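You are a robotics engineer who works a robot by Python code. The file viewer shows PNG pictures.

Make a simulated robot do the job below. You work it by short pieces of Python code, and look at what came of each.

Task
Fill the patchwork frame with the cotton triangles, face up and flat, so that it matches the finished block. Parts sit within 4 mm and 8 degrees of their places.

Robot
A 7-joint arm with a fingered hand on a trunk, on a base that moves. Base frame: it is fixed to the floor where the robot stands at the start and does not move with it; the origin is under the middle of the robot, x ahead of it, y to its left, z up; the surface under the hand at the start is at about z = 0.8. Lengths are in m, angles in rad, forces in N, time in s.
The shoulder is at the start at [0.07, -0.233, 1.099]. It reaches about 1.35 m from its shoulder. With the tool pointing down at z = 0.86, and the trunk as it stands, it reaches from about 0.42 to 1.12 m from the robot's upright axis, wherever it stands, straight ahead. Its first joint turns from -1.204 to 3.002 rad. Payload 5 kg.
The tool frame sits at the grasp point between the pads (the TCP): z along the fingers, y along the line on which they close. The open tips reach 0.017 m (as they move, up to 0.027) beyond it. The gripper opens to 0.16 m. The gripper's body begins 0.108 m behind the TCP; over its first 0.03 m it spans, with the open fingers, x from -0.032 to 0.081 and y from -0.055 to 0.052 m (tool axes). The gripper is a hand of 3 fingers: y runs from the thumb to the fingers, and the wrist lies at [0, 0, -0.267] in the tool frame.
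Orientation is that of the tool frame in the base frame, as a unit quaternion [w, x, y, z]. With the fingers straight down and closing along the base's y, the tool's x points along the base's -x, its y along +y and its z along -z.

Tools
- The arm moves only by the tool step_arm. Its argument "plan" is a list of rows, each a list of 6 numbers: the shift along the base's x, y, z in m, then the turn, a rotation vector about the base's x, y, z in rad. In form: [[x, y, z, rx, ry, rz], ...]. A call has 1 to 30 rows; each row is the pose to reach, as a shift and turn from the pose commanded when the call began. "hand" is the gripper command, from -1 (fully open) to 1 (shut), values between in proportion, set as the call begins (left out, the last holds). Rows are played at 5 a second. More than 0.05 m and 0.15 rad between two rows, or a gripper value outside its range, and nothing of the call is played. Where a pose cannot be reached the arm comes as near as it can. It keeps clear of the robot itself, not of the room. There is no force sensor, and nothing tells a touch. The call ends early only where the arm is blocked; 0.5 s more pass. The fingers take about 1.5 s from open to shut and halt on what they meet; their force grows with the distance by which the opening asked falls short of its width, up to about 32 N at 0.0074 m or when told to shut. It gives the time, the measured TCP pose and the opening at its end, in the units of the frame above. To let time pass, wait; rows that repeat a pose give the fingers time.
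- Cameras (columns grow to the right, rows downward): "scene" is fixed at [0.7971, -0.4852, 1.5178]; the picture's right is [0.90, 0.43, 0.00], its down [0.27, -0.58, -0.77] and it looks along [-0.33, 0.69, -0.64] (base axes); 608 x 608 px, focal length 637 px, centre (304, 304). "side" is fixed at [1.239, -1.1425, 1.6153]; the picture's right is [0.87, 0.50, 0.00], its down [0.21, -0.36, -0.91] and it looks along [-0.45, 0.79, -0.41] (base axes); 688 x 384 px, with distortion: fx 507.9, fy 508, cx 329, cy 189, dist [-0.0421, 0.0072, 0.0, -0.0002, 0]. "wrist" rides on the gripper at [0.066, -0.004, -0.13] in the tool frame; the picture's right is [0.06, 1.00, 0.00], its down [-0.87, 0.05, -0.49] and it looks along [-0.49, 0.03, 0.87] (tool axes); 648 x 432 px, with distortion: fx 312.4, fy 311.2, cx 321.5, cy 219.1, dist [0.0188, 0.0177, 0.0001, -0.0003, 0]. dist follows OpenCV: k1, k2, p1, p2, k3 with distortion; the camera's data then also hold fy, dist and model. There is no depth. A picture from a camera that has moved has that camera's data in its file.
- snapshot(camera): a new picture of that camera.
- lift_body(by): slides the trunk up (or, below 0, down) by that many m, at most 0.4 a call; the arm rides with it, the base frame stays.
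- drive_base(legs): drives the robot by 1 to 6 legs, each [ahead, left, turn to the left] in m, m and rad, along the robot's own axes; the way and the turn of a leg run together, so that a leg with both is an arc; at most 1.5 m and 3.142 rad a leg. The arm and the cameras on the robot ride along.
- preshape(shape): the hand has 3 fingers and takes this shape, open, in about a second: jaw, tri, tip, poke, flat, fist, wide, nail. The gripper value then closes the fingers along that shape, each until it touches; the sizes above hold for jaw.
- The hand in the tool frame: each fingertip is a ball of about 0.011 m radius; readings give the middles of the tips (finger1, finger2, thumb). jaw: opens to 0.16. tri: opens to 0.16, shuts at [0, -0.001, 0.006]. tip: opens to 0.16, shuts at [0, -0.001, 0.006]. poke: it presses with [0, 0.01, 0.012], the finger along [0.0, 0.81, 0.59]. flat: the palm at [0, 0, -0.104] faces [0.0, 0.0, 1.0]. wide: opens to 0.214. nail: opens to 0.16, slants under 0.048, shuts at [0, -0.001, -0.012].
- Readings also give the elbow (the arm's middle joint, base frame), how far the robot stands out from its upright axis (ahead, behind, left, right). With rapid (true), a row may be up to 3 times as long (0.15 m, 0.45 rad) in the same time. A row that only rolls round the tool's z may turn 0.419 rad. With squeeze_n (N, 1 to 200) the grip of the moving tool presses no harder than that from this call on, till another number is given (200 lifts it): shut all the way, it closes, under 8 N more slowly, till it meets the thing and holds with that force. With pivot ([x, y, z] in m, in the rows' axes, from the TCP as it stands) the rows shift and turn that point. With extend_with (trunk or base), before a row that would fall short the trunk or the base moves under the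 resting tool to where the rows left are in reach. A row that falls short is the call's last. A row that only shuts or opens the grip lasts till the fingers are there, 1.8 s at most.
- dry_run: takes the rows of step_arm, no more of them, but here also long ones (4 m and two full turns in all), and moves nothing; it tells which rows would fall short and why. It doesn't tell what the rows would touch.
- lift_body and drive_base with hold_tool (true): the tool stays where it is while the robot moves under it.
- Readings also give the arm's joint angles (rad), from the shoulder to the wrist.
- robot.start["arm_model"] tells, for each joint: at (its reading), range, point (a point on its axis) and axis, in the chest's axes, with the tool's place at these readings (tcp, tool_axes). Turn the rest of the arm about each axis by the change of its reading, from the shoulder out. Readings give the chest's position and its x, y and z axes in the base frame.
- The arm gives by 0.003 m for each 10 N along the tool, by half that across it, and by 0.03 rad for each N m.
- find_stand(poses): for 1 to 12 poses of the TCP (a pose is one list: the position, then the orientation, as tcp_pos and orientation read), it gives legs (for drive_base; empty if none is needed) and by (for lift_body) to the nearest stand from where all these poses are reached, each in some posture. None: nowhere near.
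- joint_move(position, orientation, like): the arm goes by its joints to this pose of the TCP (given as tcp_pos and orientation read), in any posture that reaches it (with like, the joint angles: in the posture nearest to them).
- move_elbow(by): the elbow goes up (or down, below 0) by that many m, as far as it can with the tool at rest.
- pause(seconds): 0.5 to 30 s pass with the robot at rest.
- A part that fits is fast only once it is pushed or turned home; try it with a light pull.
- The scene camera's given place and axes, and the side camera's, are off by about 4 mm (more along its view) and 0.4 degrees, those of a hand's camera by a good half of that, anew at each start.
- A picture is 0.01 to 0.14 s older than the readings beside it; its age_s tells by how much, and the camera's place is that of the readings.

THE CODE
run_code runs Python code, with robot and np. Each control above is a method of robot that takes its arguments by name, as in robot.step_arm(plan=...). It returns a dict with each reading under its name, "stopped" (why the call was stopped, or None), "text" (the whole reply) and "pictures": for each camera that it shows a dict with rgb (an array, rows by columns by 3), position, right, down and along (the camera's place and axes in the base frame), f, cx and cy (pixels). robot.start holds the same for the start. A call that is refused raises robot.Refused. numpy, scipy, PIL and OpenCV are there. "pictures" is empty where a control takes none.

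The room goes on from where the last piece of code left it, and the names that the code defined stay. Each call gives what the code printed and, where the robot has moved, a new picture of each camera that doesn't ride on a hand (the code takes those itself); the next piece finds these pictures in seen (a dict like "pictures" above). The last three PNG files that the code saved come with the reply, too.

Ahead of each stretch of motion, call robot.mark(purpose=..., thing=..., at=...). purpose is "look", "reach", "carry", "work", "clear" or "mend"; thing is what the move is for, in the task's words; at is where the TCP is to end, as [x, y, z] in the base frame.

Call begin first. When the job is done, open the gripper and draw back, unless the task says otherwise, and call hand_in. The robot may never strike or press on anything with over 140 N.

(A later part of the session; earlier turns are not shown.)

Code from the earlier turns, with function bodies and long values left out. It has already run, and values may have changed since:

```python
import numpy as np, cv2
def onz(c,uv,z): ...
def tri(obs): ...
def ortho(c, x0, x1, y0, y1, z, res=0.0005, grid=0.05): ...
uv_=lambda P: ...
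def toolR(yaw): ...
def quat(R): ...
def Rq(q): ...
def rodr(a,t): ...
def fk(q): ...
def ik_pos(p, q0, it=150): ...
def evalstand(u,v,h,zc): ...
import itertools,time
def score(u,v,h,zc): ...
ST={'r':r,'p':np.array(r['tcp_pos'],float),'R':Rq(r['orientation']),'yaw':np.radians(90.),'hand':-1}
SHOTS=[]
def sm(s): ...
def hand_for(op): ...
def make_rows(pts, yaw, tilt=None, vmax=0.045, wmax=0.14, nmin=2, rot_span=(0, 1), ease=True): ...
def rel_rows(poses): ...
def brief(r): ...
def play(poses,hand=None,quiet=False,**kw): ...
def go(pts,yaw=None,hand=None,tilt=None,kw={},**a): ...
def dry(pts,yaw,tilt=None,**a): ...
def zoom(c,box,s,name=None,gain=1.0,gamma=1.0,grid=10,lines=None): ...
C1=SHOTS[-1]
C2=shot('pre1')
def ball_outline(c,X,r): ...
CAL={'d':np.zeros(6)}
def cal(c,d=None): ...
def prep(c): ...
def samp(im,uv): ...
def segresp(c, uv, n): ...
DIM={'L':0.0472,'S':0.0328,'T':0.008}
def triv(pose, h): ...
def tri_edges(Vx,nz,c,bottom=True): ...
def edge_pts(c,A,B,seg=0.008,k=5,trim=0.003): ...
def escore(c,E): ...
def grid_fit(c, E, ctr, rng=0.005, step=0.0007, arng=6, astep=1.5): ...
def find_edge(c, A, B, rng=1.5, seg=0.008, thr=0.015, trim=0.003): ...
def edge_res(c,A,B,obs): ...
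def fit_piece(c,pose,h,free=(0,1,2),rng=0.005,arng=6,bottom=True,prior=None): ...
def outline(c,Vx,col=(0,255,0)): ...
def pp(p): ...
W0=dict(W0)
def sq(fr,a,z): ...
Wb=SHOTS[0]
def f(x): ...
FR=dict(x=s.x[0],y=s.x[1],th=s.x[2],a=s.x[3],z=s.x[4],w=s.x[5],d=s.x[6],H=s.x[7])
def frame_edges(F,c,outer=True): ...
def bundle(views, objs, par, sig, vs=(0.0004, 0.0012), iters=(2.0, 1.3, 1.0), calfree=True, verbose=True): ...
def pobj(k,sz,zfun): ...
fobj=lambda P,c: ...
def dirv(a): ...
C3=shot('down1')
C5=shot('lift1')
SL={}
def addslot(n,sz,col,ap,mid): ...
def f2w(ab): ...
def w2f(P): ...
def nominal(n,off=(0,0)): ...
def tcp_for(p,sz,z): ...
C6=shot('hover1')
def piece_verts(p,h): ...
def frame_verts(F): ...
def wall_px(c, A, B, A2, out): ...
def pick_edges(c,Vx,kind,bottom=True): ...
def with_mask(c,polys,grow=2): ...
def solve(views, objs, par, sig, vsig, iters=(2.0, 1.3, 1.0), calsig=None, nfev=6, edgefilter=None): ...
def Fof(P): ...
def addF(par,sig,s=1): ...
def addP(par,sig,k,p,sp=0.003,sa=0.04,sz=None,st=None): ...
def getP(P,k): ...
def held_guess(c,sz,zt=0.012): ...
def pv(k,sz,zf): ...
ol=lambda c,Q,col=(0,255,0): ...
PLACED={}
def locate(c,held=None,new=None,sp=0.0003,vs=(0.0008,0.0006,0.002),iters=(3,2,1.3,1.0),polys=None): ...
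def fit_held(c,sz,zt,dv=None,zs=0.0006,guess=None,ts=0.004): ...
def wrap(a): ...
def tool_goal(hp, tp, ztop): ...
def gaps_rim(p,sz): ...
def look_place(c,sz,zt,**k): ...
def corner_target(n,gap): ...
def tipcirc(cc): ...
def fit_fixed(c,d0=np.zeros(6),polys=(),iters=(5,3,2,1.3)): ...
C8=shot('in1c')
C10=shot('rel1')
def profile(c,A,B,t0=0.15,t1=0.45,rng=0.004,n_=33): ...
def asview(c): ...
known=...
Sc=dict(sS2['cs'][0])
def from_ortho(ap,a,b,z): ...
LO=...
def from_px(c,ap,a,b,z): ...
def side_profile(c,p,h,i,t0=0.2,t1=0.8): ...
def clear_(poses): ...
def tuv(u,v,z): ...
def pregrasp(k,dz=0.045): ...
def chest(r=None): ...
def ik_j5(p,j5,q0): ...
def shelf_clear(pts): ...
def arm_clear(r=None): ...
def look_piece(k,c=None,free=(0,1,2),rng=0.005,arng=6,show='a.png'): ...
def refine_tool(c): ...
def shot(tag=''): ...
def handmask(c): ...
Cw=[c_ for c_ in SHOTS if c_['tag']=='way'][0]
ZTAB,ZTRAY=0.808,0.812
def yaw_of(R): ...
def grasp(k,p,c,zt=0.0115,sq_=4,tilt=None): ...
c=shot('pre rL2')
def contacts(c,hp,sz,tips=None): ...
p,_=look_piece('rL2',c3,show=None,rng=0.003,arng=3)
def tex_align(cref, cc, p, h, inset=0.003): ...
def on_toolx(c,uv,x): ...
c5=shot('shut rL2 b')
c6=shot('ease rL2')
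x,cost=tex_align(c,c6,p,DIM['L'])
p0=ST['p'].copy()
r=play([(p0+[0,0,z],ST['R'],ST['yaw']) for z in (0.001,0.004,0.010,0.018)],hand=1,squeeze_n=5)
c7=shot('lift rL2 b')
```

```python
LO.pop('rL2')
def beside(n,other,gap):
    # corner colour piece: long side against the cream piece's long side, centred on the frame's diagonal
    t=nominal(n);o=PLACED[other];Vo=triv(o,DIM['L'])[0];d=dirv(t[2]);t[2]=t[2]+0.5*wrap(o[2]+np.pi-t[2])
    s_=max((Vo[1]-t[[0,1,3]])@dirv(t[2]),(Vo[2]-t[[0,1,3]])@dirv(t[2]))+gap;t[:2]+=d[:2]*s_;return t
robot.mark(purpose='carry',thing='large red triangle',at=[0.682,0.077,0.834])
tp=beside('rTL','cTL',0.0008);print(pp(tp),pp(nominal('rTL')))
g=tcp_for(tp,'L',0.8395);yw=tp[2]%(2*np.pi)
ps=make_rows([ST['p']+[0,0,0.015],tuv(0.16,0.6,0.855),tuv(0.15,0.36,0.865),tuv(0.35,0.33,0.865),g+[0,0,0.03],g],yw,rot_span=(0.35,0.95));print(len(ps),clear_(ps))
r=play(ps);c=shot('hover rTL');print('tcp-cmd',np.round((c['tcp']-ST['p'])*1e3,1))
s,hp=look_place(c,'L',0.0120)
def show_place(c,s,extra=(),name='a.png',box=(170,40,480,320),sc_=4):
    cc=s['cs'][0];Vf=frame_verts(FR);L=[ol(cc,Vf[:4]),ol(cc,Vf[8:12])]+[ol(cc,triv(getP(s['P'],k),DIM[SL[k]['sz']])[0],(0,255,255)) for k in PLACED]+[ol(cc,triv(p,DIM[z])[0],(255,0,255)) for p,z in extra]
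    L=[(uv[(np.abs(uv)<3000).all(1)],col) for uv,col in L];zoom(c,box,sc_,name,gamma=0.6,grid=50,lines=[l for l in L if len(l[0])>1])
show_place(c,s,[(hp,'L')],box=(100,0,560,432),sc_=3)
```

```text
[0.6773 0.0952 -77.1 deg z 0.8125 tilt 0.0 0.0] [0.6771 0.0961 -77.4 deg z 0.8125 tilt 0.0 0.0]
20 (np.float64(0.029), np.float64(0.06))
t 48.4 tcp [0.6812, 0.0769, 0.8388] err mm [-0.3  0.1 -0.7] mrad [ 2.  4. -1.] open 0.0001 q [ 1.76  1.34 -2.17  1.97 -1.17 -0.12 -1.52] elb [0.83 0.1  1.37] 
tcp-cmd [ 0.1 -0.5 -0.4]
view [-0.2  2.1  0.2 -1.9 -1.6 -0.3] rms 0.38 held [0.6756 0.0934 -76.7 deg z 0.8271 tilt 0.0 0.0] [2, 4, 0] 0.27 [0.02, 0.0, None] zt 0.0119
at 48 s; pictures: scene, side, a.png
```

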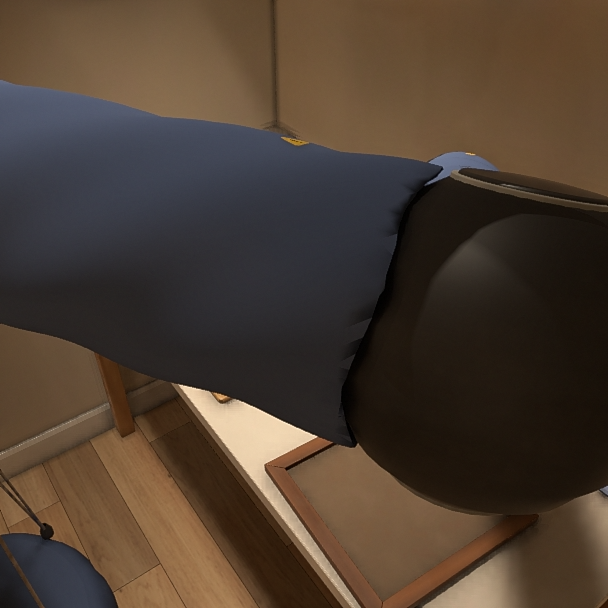

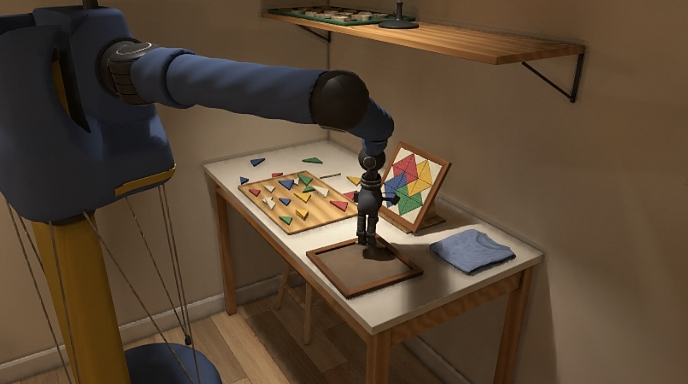

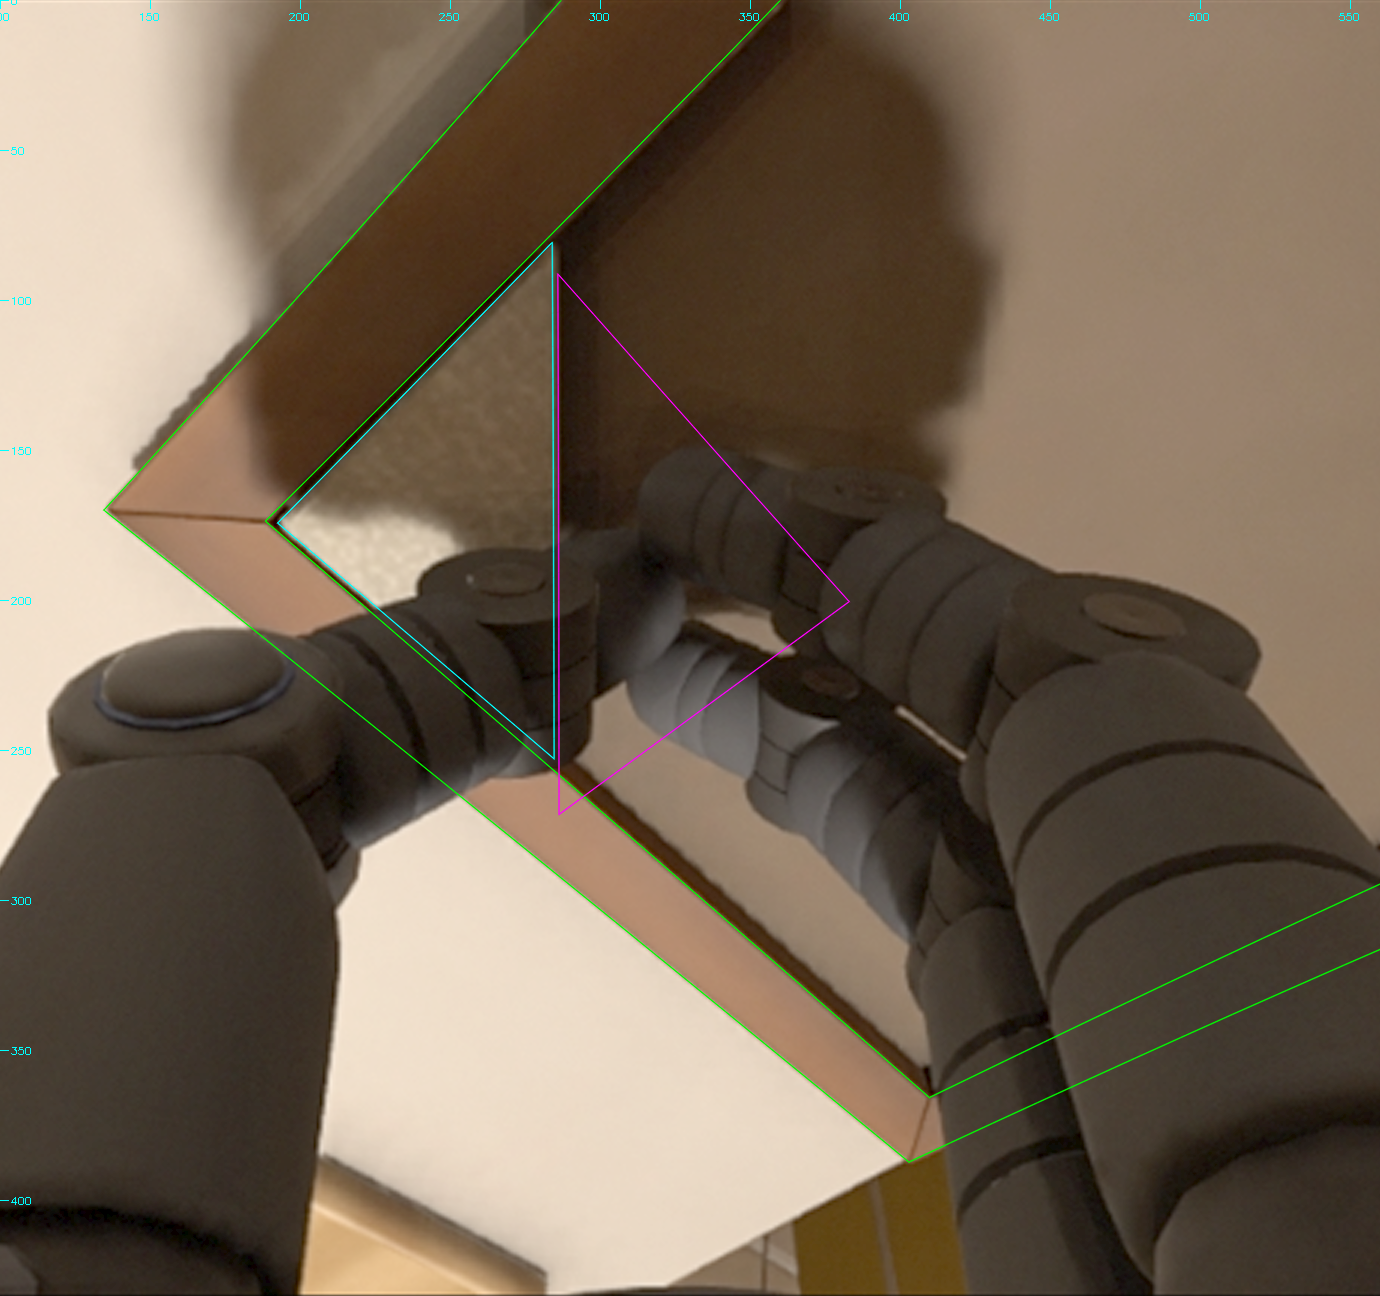

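```python
SHOTS_F=[C6,C8,C10,c]
robot.mark(purpose='mend',thing='large red triangle',at=[0.5,0.3,0.86])
r=go([ST['p']+[0,0,0.03],np.array([0.60,0.15,0.885]),np.array([0.53,0.19,0.885])],np.radians(230))
r=robot.preshape(shape='nail');ST['r']=r;print(r['text'])
c=shot('nail open');zoom(c,(0,0,648,432),2,'a.png',gamma=0.6,grid=50)
```

```text
t 50.7 tcp [0.5303, 0.1911, 0.8848] err mm [ 0.3  1.1 -0.2] mrad [-1. -2. -4.] open 0.0001 q [ 1.72  1.05 -2.04  2.05 -1.24 -0.1  -0.22] elb [0.73 0.23 1.39] 
time_s: 51.6
tcp_pos: [0.5303, 0.1916, 0.8852]
orientation: [0.0, 0.939, -0.343, 0.0]
opening: 0.1497
shape: nail
fingertips: [[0.0156, 0.082, 0.0098], [-0.0153, 0.0831, 0.0096], [0.0006, -0.0874, 0.0073]]
joint angles: [1.717, 1.049, -2.035, 2.051, -1.239, -0.094, -0.218]
elbow: [0.754, -0.1397, 1.3916]
trunk travel left (down, up): [-0.754, 0.186]
robot x, y, heading: [-0.0356, -0.2803, 1.258]
stands out: [0.723, 0.28, 0.28, 0.805]
chest position: [-0.024, -0.2794, 1.3626]
chest axes: [[0.3102, 0.9507, -0.0037], [-0.9507, 0.3102, 0.0051], [0.006, 0.002, 1.0]]
at 52 s; pictures: scene, side, a.png
```

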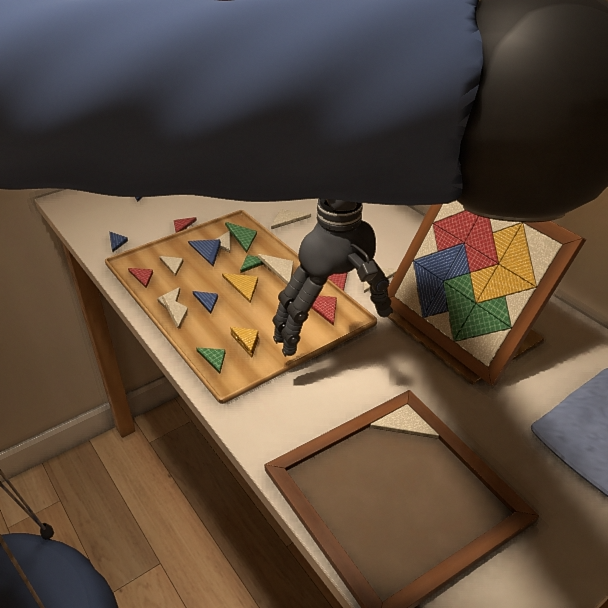

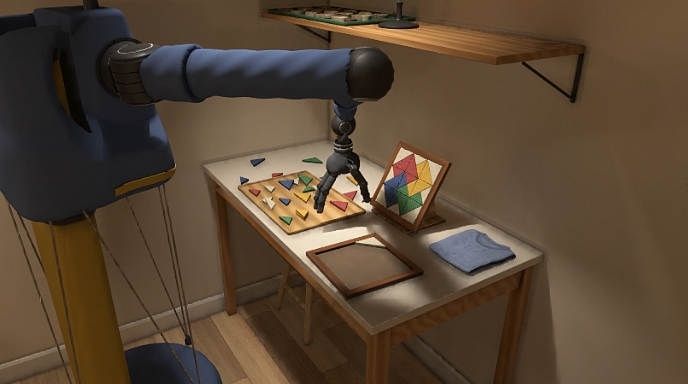

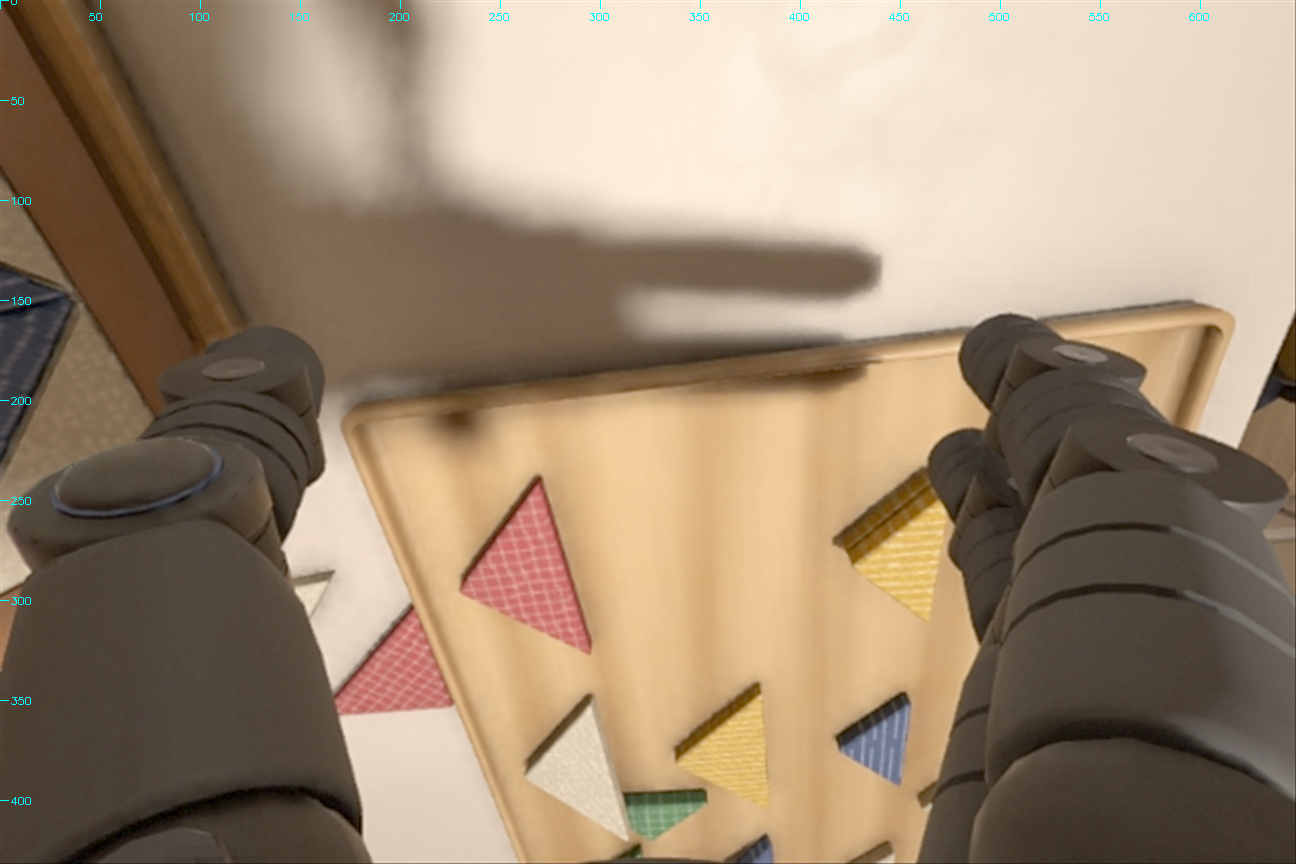

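```python
Cn=c
print(onz(cal(c),[(165,357),(208,299),(227,352)],0.808))
robot.mark(purpose='reach',thing='large red triangle',at=[0.463,0.303,0.81])
g=pregrasp('rL1',0.036);yw=LO['rL1'][2]
ps=make_rows([g+[0,-0.02,0.04],g],yw,wmax=0.28);print(len(ps),clear_(ps))
try: r=play(ps,hand=hand_for(0.046))
except robot.Refused as e:
    print('refused',e);r=play(make_rows([g+[0,-0.02,0.04],g],yw),hand=hand_for(0.046))
print(r['fingertips'])
p,c=look_piece('rL1')
zoom(c,(0,0,648,432),2,'b.png',gamma=0.6,grid=50)
```

```text
[[0.4539 0.441  0.808 ]
 [0.4832 0.3497 0.808 ]
 [0.4222 0.3866 0.808 ]]
13 (np.float64(0.057), np.float64(0.285))
refused row 2 steps farther than a row can; nothing moved
t 56.8 tcp [0.4614, 0.3039, 0.8468] err mm [-1.2  1.  -1.2] mrad [-3.  3. -6.] open 0.0438 q [ 1.59  0.82 -1.91  1.86 -1.26 -0.08  2.75] elb [0.63 0.32 1.35] 
[[0.0149, 0.0336, -0.0127], [-0.0143, 0.0333, -0.0123], [0.0003, -0.0339, -0.0137]]
rL1 [0.4542 0.2860 63.5 deg z 0.8120 tilt 0.0 0.0] -> [0.4561 0.2871 63.7 deg z 0.8120 tilt 0.0 0.0] [8, 11, 8] 0.26 [-0.11, -0.08, -0.07]
at 57 s; pictures: scene, side, a.png, b.png
```

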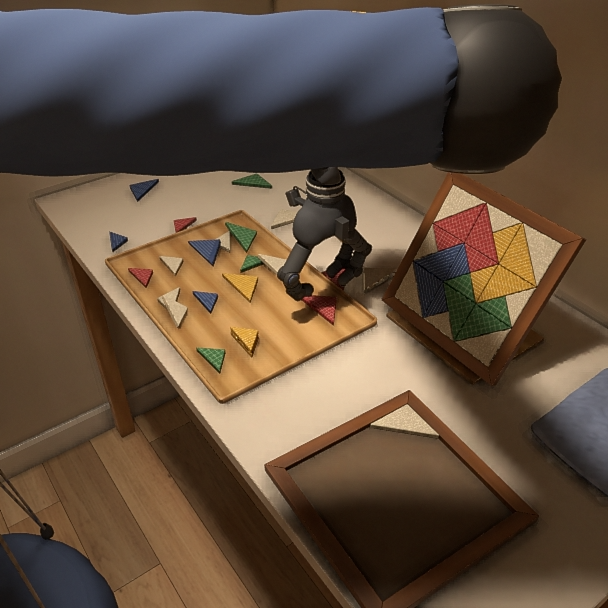

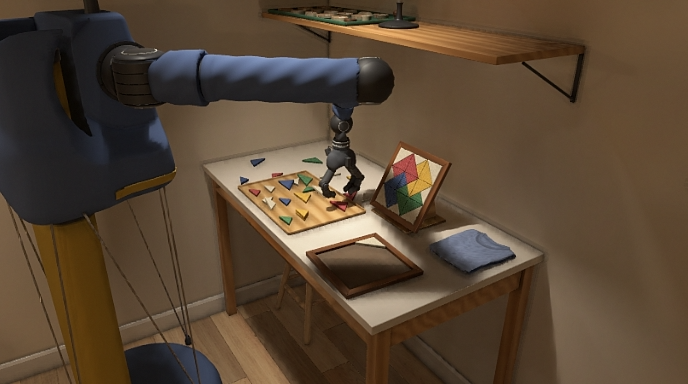

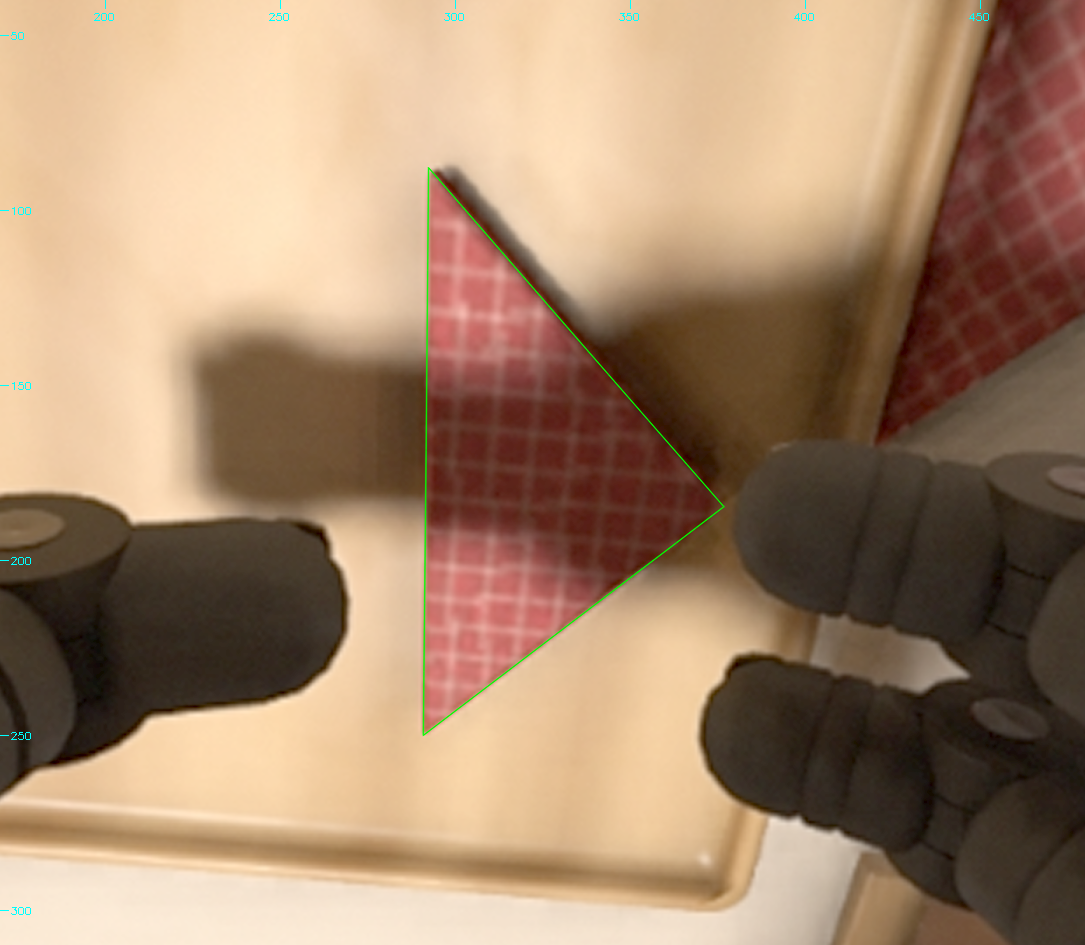

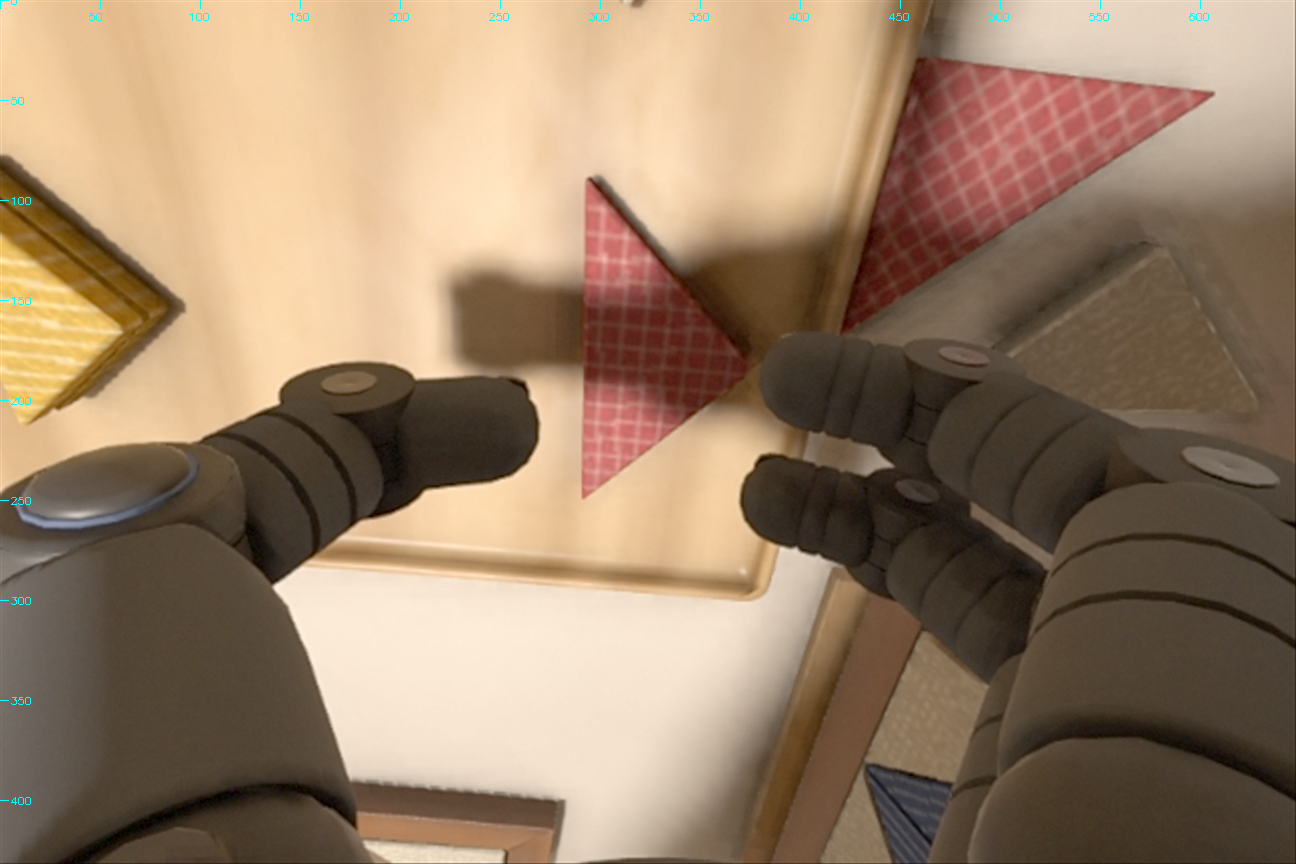

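```python
Cn2=c
zoom(c,(130,165,290,275),8,'a.png',gamma=0.42,lines=[(ball_outline(c,c['tcp']+c['Rt']@t,r_),(0,255,0)) for t,r_ in zip(c['tips'],(0.0102,0.0102,0.0117))])
zoom(c,(355,150,525,305),7,'b.png',gamma=0.42,lines=[(ball_outline(c,c['tcp']+c['Rt']@t,r_),(0,255,0)) for t,r_ in zip(c['tips'],(0.0102,0.0102,0.0117))])
zoom(seen['scene'],(275,235,375,325),10,'c.png',gamma=0.5)
a=on_toolx(c,(482,177.5),0.0265);b=on_toolx(c,(174,190.5),0.0135);t=c['tips']
print('finger DIP',a*1e3,'slant',np.degrees(np.arctan2(a[1]-t[0][1],t[0][2]-a[2])),'thumb DIP',b*1e3,np.degrees(np.arctan2(t[2][1]-b[1],t[2][2]-b[2])))
for x in (0.005,0.007,0.009): print(x,'thumb nail',on_toolx(c,(262,189),x)*1e3,'f2',on_toolx(c,(380,228),-0.015+x)*1e3,'f1',on_toolx(c,(391,167),0.015+x)*1e3)
print('tray corner',tri([(cal(Cn),(171,207)),(cal(c),(380,297)),(cal(Wb),(404,112)),(Sc,(376,322))]))
```

```text
finger DIP [ 26.5     58.6892 -18.5744] slant 76.82220791925653 thumb DIP [ 13.5    -57.9301 -17.8756] 80.1424643361383
0.005 thumb nail [  5.     -28.5271   6.93  ] f2 [-10.      29.288    1.8896] f1 [20.     30.2955  6.0594]
0.007 thumb nail [  7.     -27.7454   2.5461] f2 [-8.     28.4158 -1.5094] f1 [22.     28.8237  0.3135]
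0.009 thumb nail [  9.     -26.9637  -1.8378] f2 [-6.     27.5436 -4.9084] f1 [24.     27.352  -5.4324]
tray corner (array([0.5623, 0.3039, 0.807 ]), [array([2.2, 0.7]), array([-3.1, -2.6]), array([0.1, 1.5]), array([ 1.2, -1. ])])
at 57 s; pictures: a.png, b.png, c.png
```

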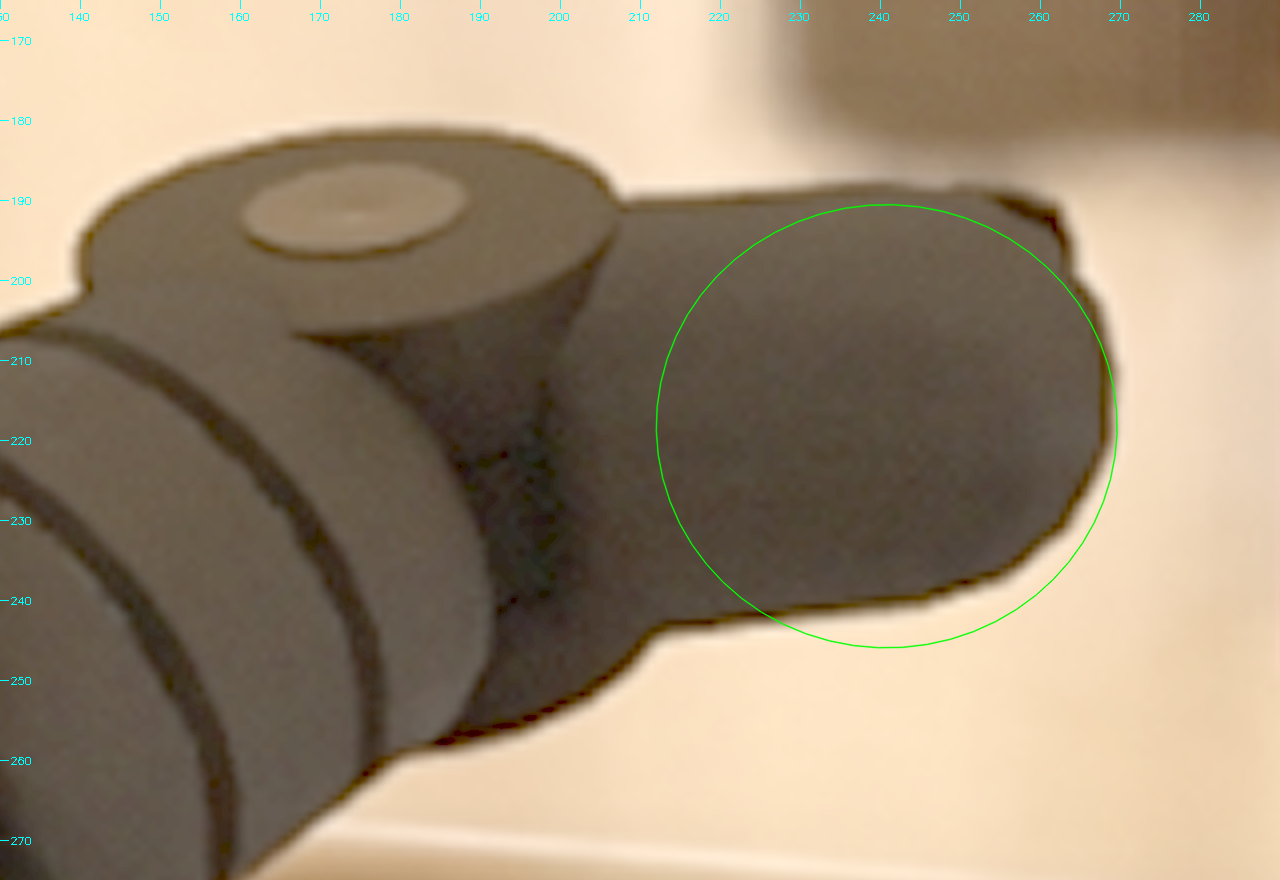

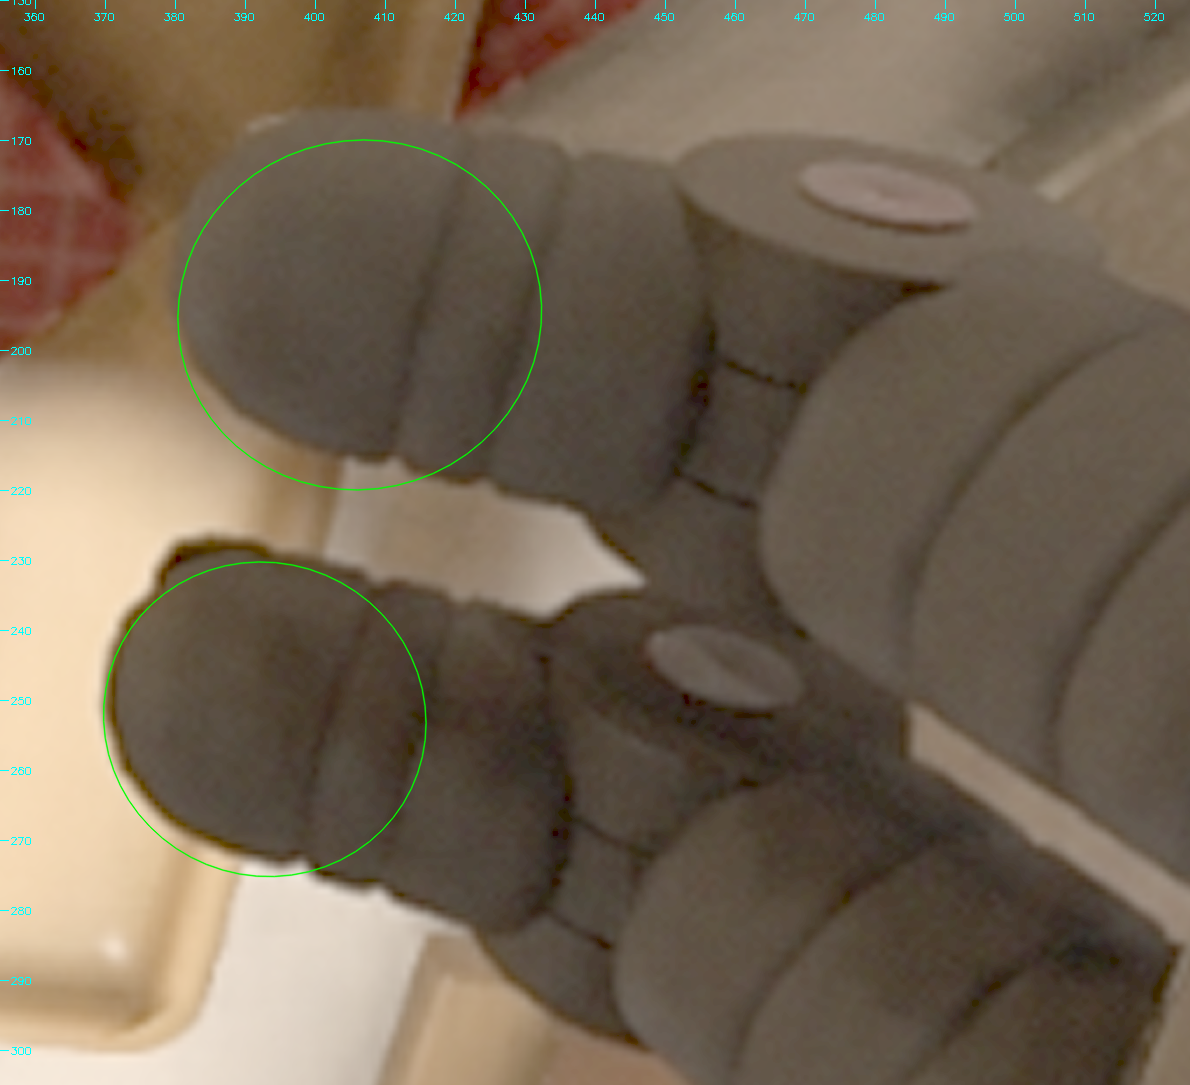

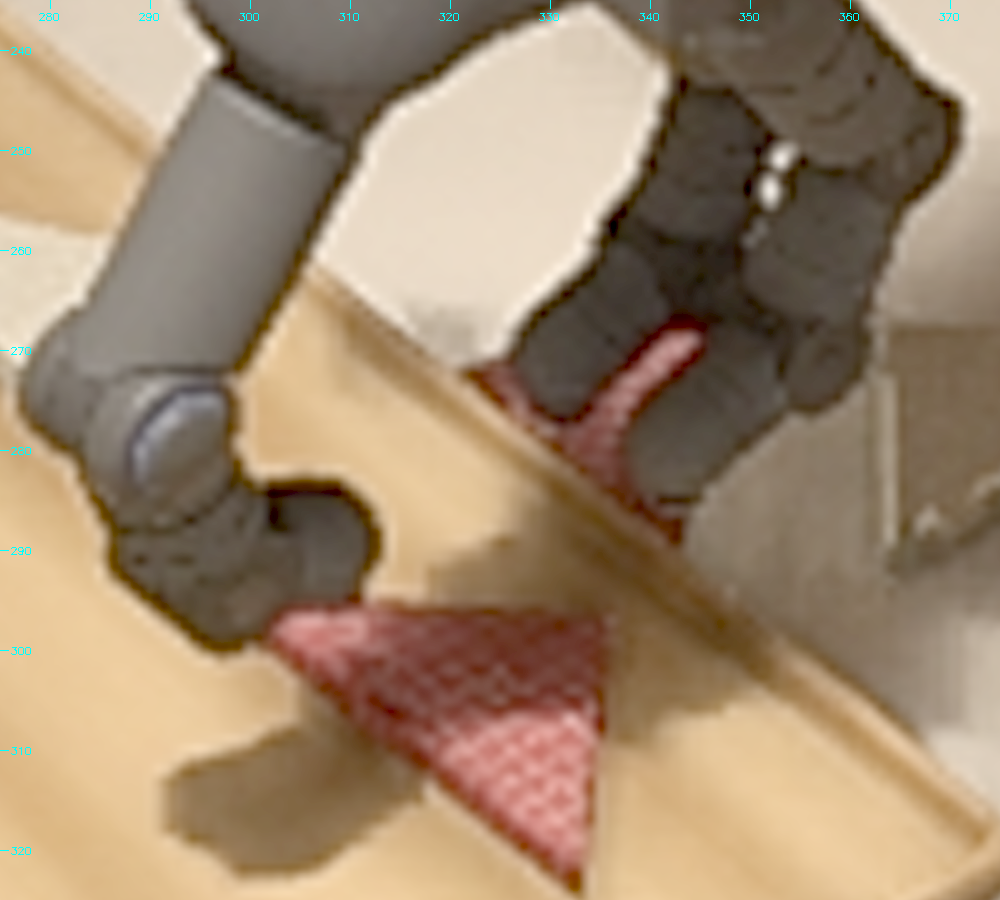

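```python
LO['rL3']=from_px(Cn2,(461,28),(607,46),(417,172),ZTAB);p_,inf=fit_piece(Cn2,LO['rL3'],DIM['L'],rng=0.004,arng=6);print(pp(LO['rL3']),pp(p_),inf['n'],inf['rms']);LO['rL3']=p_
r=robot.preshape(shape='jaw');ST['r']=r;ST['hand']=-1
p=LO['rL1'].copy();p[:3]=[0.4555,0.2865,np.radians(63.6)];LO['rL1']=p
r=go([ST['p']+[0,0,-0.003]],hand=hand_for(0.042),nmin=1)
r=go([ST['p']],hand=hand_for(0.042),nmin=1) if r['opening']>0.05 else r
p,c=look_piece('rL1');print(np.round((c['tcp']-c['cmd'])*1e3,1))
```

```text
[0.4681 0.4011 -166.5 deg z 0.8080 tilt 0.0 0.0] [0.4677 0.4019 -165.6 deg z 0.8080 tilt 0.0 0.0] [7, 10, 8] 0.31
t 58.5 tcp [0.4611, 0.3036, 0.8448] err mm [-1.5  0.7 -0.2] mrad [-1.  2. -6.] open 0.1217 q [ 1.58  0.82 -1.91  1.86 -1.25 -0.09  2.75] elb [0.63 0.31 1.35] 
t 59.5 tcp [0.4611, 0.3036, 0.8448] err mm [-1.5  0.7 -0.2] mrad [-1.  2. -6.] open 0.0591 q [ 1.58  0.82 -1.91  1.86 -1.25 -0.09  2.75] elb [0.63 0.31 1.35] 
rL1 [0.4555 0.2865 63.6 deg z 0.8120 tilt 0.0 0.0] -> [0.4550 0.2878 63.8 deg z 0.8120 tilt 0.0 0.0] [7, 11, 7] 0.33 [0.24, 0.18, 0.16]
[-0.6  0.8 -0.6]
at 60 s; pictures: scene, side, a.png
```

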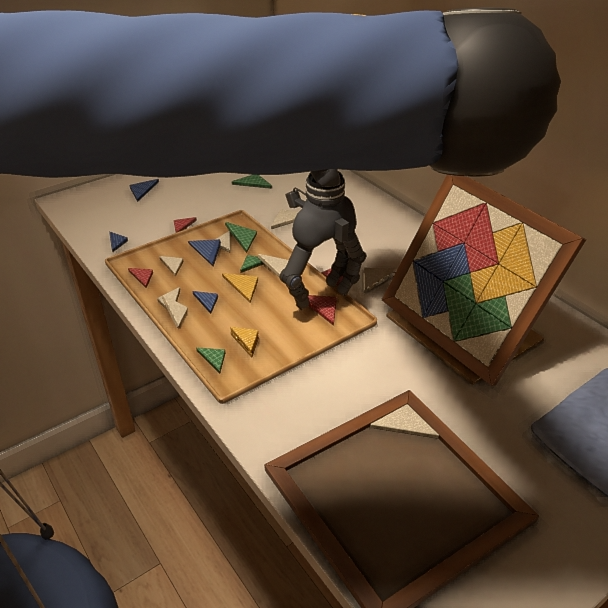

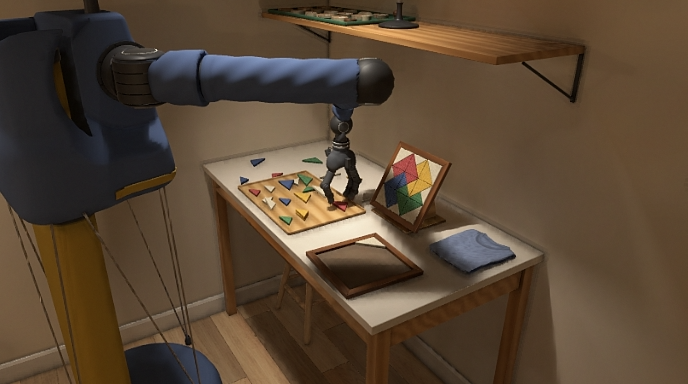

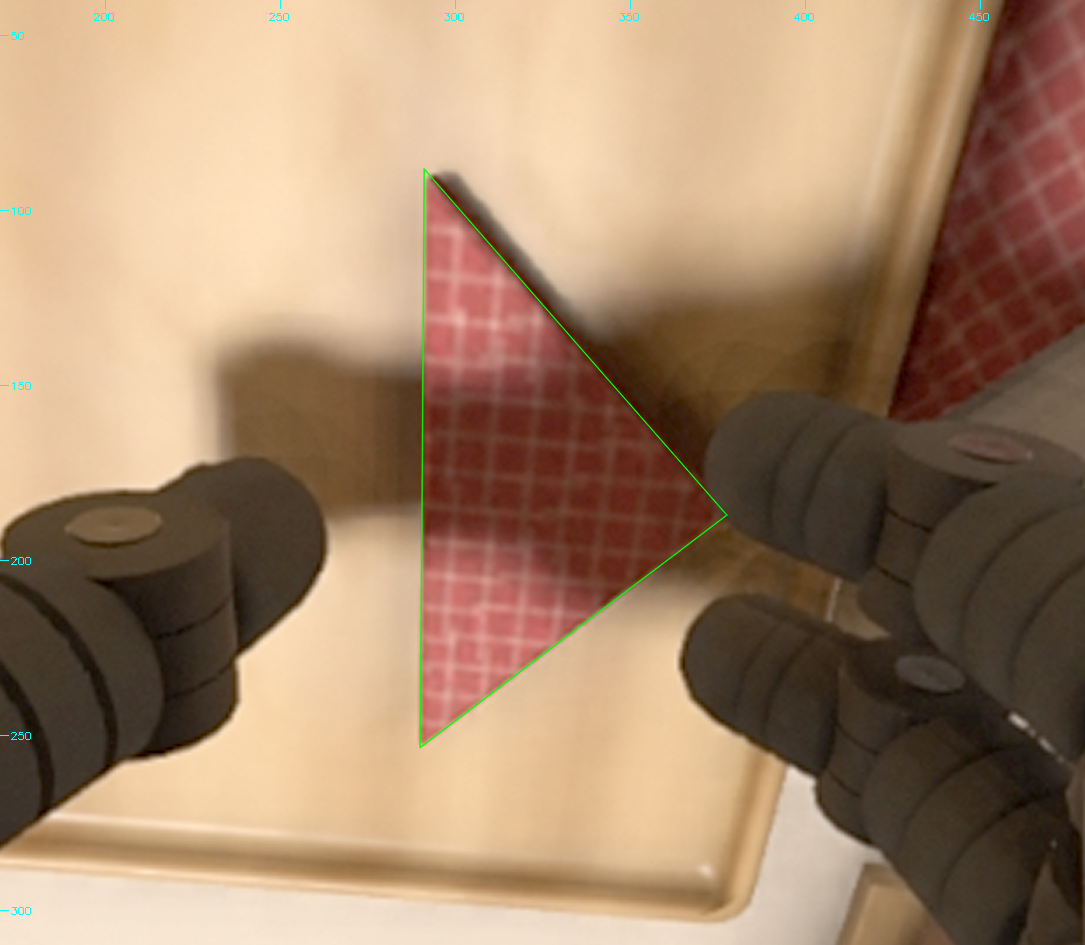

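```python
Cj=c;Ch=SHOTS_F[3]
par={'L':DIM['L'],'S':DIM['S'],'ztray':0.812,'ztab':0.808,'zp':0.0};sig={'L':0.001,'S':0.001,'ztray':0.004,'ztab':0.004,'zp':0.0005};addF(par,sig);par['Fd']=0.008;par['FH']=0.012
init={'gS':known['gS1'][0],'yS':known['yS1'][0],'cL':known['cL1'][0],'rL':LO['rL1'],'r3':LO['rL3'],'c4':LO['cL4'],'yL':LO['yL1'],'pl':PLACED['cTL'],'r2':[0.5693,0.5563,np.radians(-169.9),0.808]}
for k,p in init.items(): addP(par,sig,k,np.r_[p,0,0][:6])
cR=[x for x in SHOTS if x['tag']=='pre rL2'][0]
h6=piece_verts(held_guess(C6,'L',0.0114),DIM['L']+0.002)
views=[prep(W0),prep(Wb),prep(C1),prep(C2),prep(C3),with_mask(C6,[h6]),prep(C10),prep(Cw),prep(Ch),prep(Cn),prep(Cn2),prep(Cj),prep(cR)]
for v in views: v.pop('dv',None)
zt_=lambda P:P['ztray'];zb_=lambda P:P['ztab']
objs=[('F','F',lambda P:frame_verts(Fof(P)),[0,1,2,5,6,8]),('cL','P',pv('cL','L',zt_),[2,3,4]),('gS','P',pv('gS','S',zt_),[2,3]),('yS','P',pv('yS','S',lambda P:P['ztray']+0.008),[2,3,9,10]),
('rL','P',pv('rL','L',zt_),[1,2,3,7,9,10,11]),('r3','P',pv('r3','L',zb_),[9,10,11]),('c4','P',pv('c4','L',zb_),[0,1,2,7]),('yL','P',pv('yL','L',zt_),[7,9]),('pl','P',pv('pl','L',lambda P:P['Fz']+P['zp']),[6,8]),('r2','P',pv('r2','L',zb_),[0,1,7,12])]
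ef=lambda nm,a,b,i:0 if (nm=='r3' and a==0) else 1
t0=time.time();s=solve(views,objs,par,sig,[0.0006]*3+[0.0015]*3,iters=(4,3,2,1.3,1),calsig=[0.003]*3+[0.004]*3,edgefilter=ef);print(time.time()-t0)
print({k:(round(float(s['P'][k]),4),round(float(v),4)) for k,v in s['sd'].items() if '.' not in k});print(s['cal']*1e3,s['calsd']*1e3,s['rms']);print(np.round(s['dv']*1e3,1))
sB=s
```

```text
5.991547584533691
{'L': (0.0484, 0.0001), 'S': (0.034, 0.0001), 'ztray': (0.8124, 0.0017), 'ztab': (0.8082, 0.0017), 'zp': (0.0004, 0.0002), 'Fx': (0.6993, 0.0004), 'Fy': (-0.0004, 0.0004), 'Fth': (-0.5672, 0.0015), 'Fa': (0.1057, 0.0002), 'Fz': (0.8126, 0.0017), 'Fw': (0.0195, 0.0001), 'Fd': (0.0087, 0.0003), 'FH': (0.0125, 0.0007)}
[-0.3556 -0.373   0.34   -2.119  -0.7123 -1.9611] [0.3098 0.8689 1.5021 0.8454 1.061  1.1828] 0.3116908389830439
[[ 0.4 -0.4  0.6 -0.4 -0.   0.7]
 [ 0.  -0.   0.3  1.2  0.8 -0.8]
 [ 0.3 -0.2 -1.3  1.   0.  -0.7]
 [ 0.5 -0.3 -0.1  0.4 -0.8  0.5]
 [ 0.5  0.4  0.3 -0.4  0.3  0.1]
 [-0.2 -0.   0.2  0.3 -0.1  0.4]
 [-0.5  0.1  0.6  0.4 -0.2  0. ]
 [-0.3  0.4  0.3  0.1  0.5  0.5]
 [ 0.2  1.  -0.2 -1.   0.2  0.3]
 [-0.3 -0.9 -0.1 -1.3 -1.  -4.3]
 [-0.5 -1.   0.3  0.   0.2  1.7]
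 [-0.6  0.6 -0.6 -0.  -0.7  1.7]
 [ 0.5  0.3 -0.3 -0.5  0.7 -0.3]]
at 60 s; pictures: none, as the robot has not moved
```

```python
CAL['d']=sB['cal'].copy();FR.update(Fof(sB['P']));FR['d']=0.0083;FR['H']=0.0123;FR['z']=0.8128;DIM.update(L=0.0484,S=0.0340);ZTAB,ZTRAY=0.8082,0.8124
PLACED['cTL']=getP(sB['P'],'pl');PLACED['cTL'][3]=FR['z']
for k,n in (('gS1','gS'),('yS1','yS'),('rL1','rL'),('rL3','r3'),('cL4','c4'),('yL1','yL')): LO[k][:3]=getP(sB['P'],n)[:3]
for k in LO: LO[k][3]+=0.0002 if LO[k][3]<0.81 else 0.0004
def intool(c,p,sz): return (triv(p,DIM[sz])[0]-c['tcp'])@c['Rt']
for cc in (C5,C6,C8,c7):
    h_,inf=fit_held(cc,'L',0.0110,zs=1e-6);print(cc['tag'],np.round(intool(cc,h_,'L')*1e3,1).tolist(),inf['mean'])
REF={'L':np.array([0.0015,-0.0183]),'S':np.array([0.0015,-0.0111])}
def grasp_goal(p,sz,c,zt):
    R=toolR(p[2]);t=p[[0,1,3]]-R@np.r_[REF[sz],zt]
    off=c['tcp']-c['cmd'];off[2]=0
    return t-off,ST['yaw']+wrap(p[2]-ST['yaw'])-wrap(yaw_of(c['Rt'])-yaw_of(c['cmdR']))
c=shot('pre rL1');p,_=look_piece('rL1',c,show=None,rng=0.002,arng=2)
g,yw=grasp_goal(p,'L',c,0.0108);print(g)
r=go([g],yw,vmax=0.014);print(r['fingertips'])
def down_check(k,c,p):
    cd=shot('down '+k);x,cost=tex_align(c,cd,p,DIM[k[1]]);give=(cd['tcp']+x[:3]-cd['cmd'])-(c['tcp']-c['cmd'])
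    t=cd['Rt'].T@(p[[0,1,3]]-(cd['tcp']+x[:3]));print('give mm',np.round(give*1e3,2),'piece in tool',np.round(t*1e3,1),'cost %.2f'%cost);return cd,give,t
cd,give,t=down_check('rL1',c,p)
zoom(cd,(200,70,470,290),4,'a.png',gamma=0.6)
```

```text
lift1 [[0.6, 29.9, 11.0], [48.9, -18.7, 11.0], [-47.9, -18.4, 11.0]] [0.29, 0.36, 0.71]
hover1 [[0.8, 30.0, 10.9], [49.1, -18.5, 11.2], [-47.7, -18.4, 10.9]] [-0.27, -0.16, -0.2]
in1c [[0.7, 29.6, 11.0], [49.1, -18.8, 11.2], [-47.7, -18.8, 10.8]] [-0.05, -0.06, -0.07]
lift rL2 b [[1.3, 28.1, 11.2], [49.2, -20.8, 10.9], [-47.6, -19.9, 11.1]] [0.02, 0.02, -0.0]
rL1 [0.4556 0.2863 63.5 deg z 0.8124 tilt 0.0 0.0] -> [0.4554 0.2872 63.7 deg z 0.8124 tilt 0.0 0.0] [7, 11, 7] 0.29 [0.15, 0.11, 0.1]
[0.4655 0.3022 0.8232]
t 60.6 tcp [0.4643, 0.3031, 0.8246] err mm [-1.2  0.9  1.4] mrad [-3.  3. -4.] open 0.0408 q [ 1.55  0.82 -1.91  1.84 -1.23 -0.11  2.72] elb [0.63 0.32 1.33] 
[[0.0148, 0.0316, 0.0076], [-0.0152, 0.0311, 0.0061], [0.0002, -0.0328, 0.0059]]
give mm [0.14 0.41 0.97] piece in tool [  1.4 -18.7  11.3] cost 2.50
at 61 s; pictures: scene, side, a.png
```

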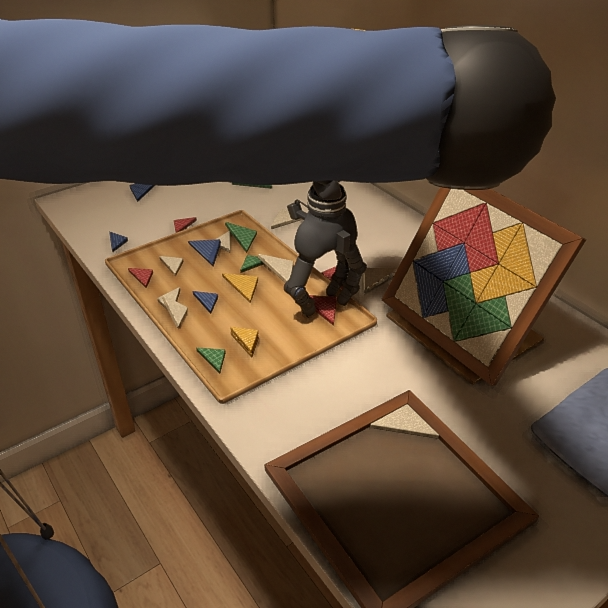

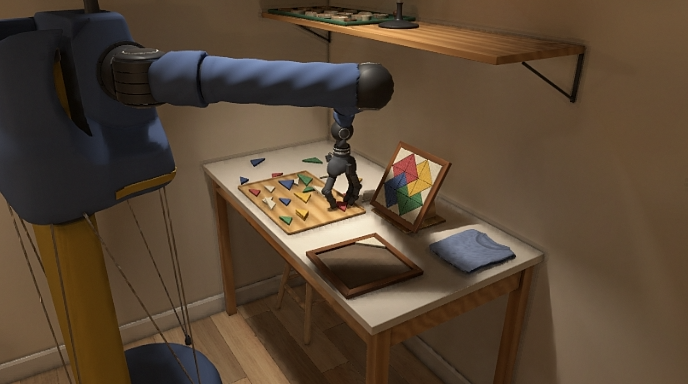

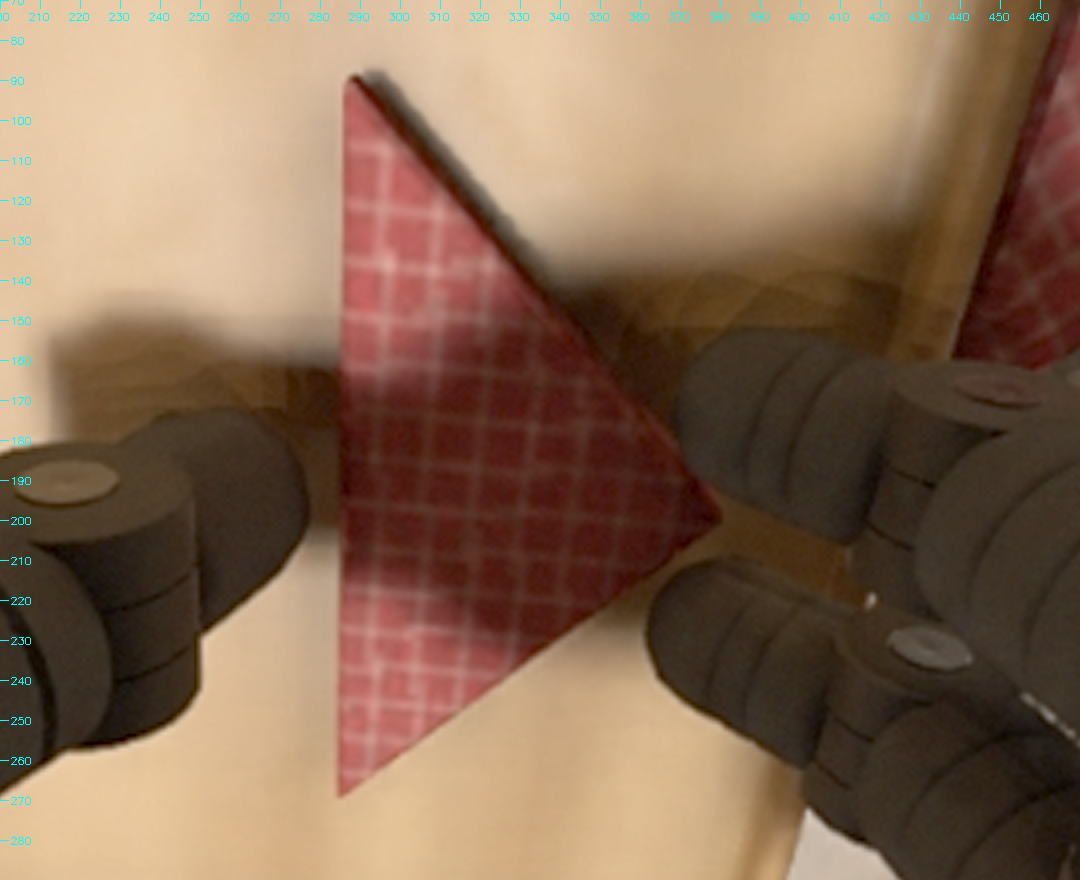

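```python
REF={'L':np.array([0.0008,-0.0185]),'S':np.array([0.0008,-0.0113])}
r=go([ST['p']+[0,0,0.0010]+toolR(p[2])[:,0]*0.0005],nmin=1,kw=dict(quiet=True))
cd2,give,t=down_check('rL1',c,p)
r=go([ST['p']],hand=1,nmin=1,kw=dict(squeeze_n=3));print(r['fingertips'])
cs_,give,t=down_check('rL1',c,p)
zoom(cs_,(200,70,470,290),4,'a.png',gamma=0.5)
```

```text
give mm [ 0.81 -0.07  0.02] piece in tool [  1.7 -18.5  11.3] cost 2.44
t 61.9 tcp [0.4646, 0.303, 0.825] err mm [-0.4  0.6  0.8] mrad [-3.  3. -4.] open 0.0313 q [ 1.55  0.82 -1.91  1.84 -1.23 -0.1   2.72] elb [0.63 0.32 1.33] 
[[0.015, 0.0267, 0.0063], [-0.0151, 0.0268, 0.0073], [0.0001, -0.0268, 0.005]]
give mm [0.79 0.12 0.28] piece in tool [  1.7 -18.7  11.6] cost 2.09
at 62 s; pictures: scene, side, a.png
```

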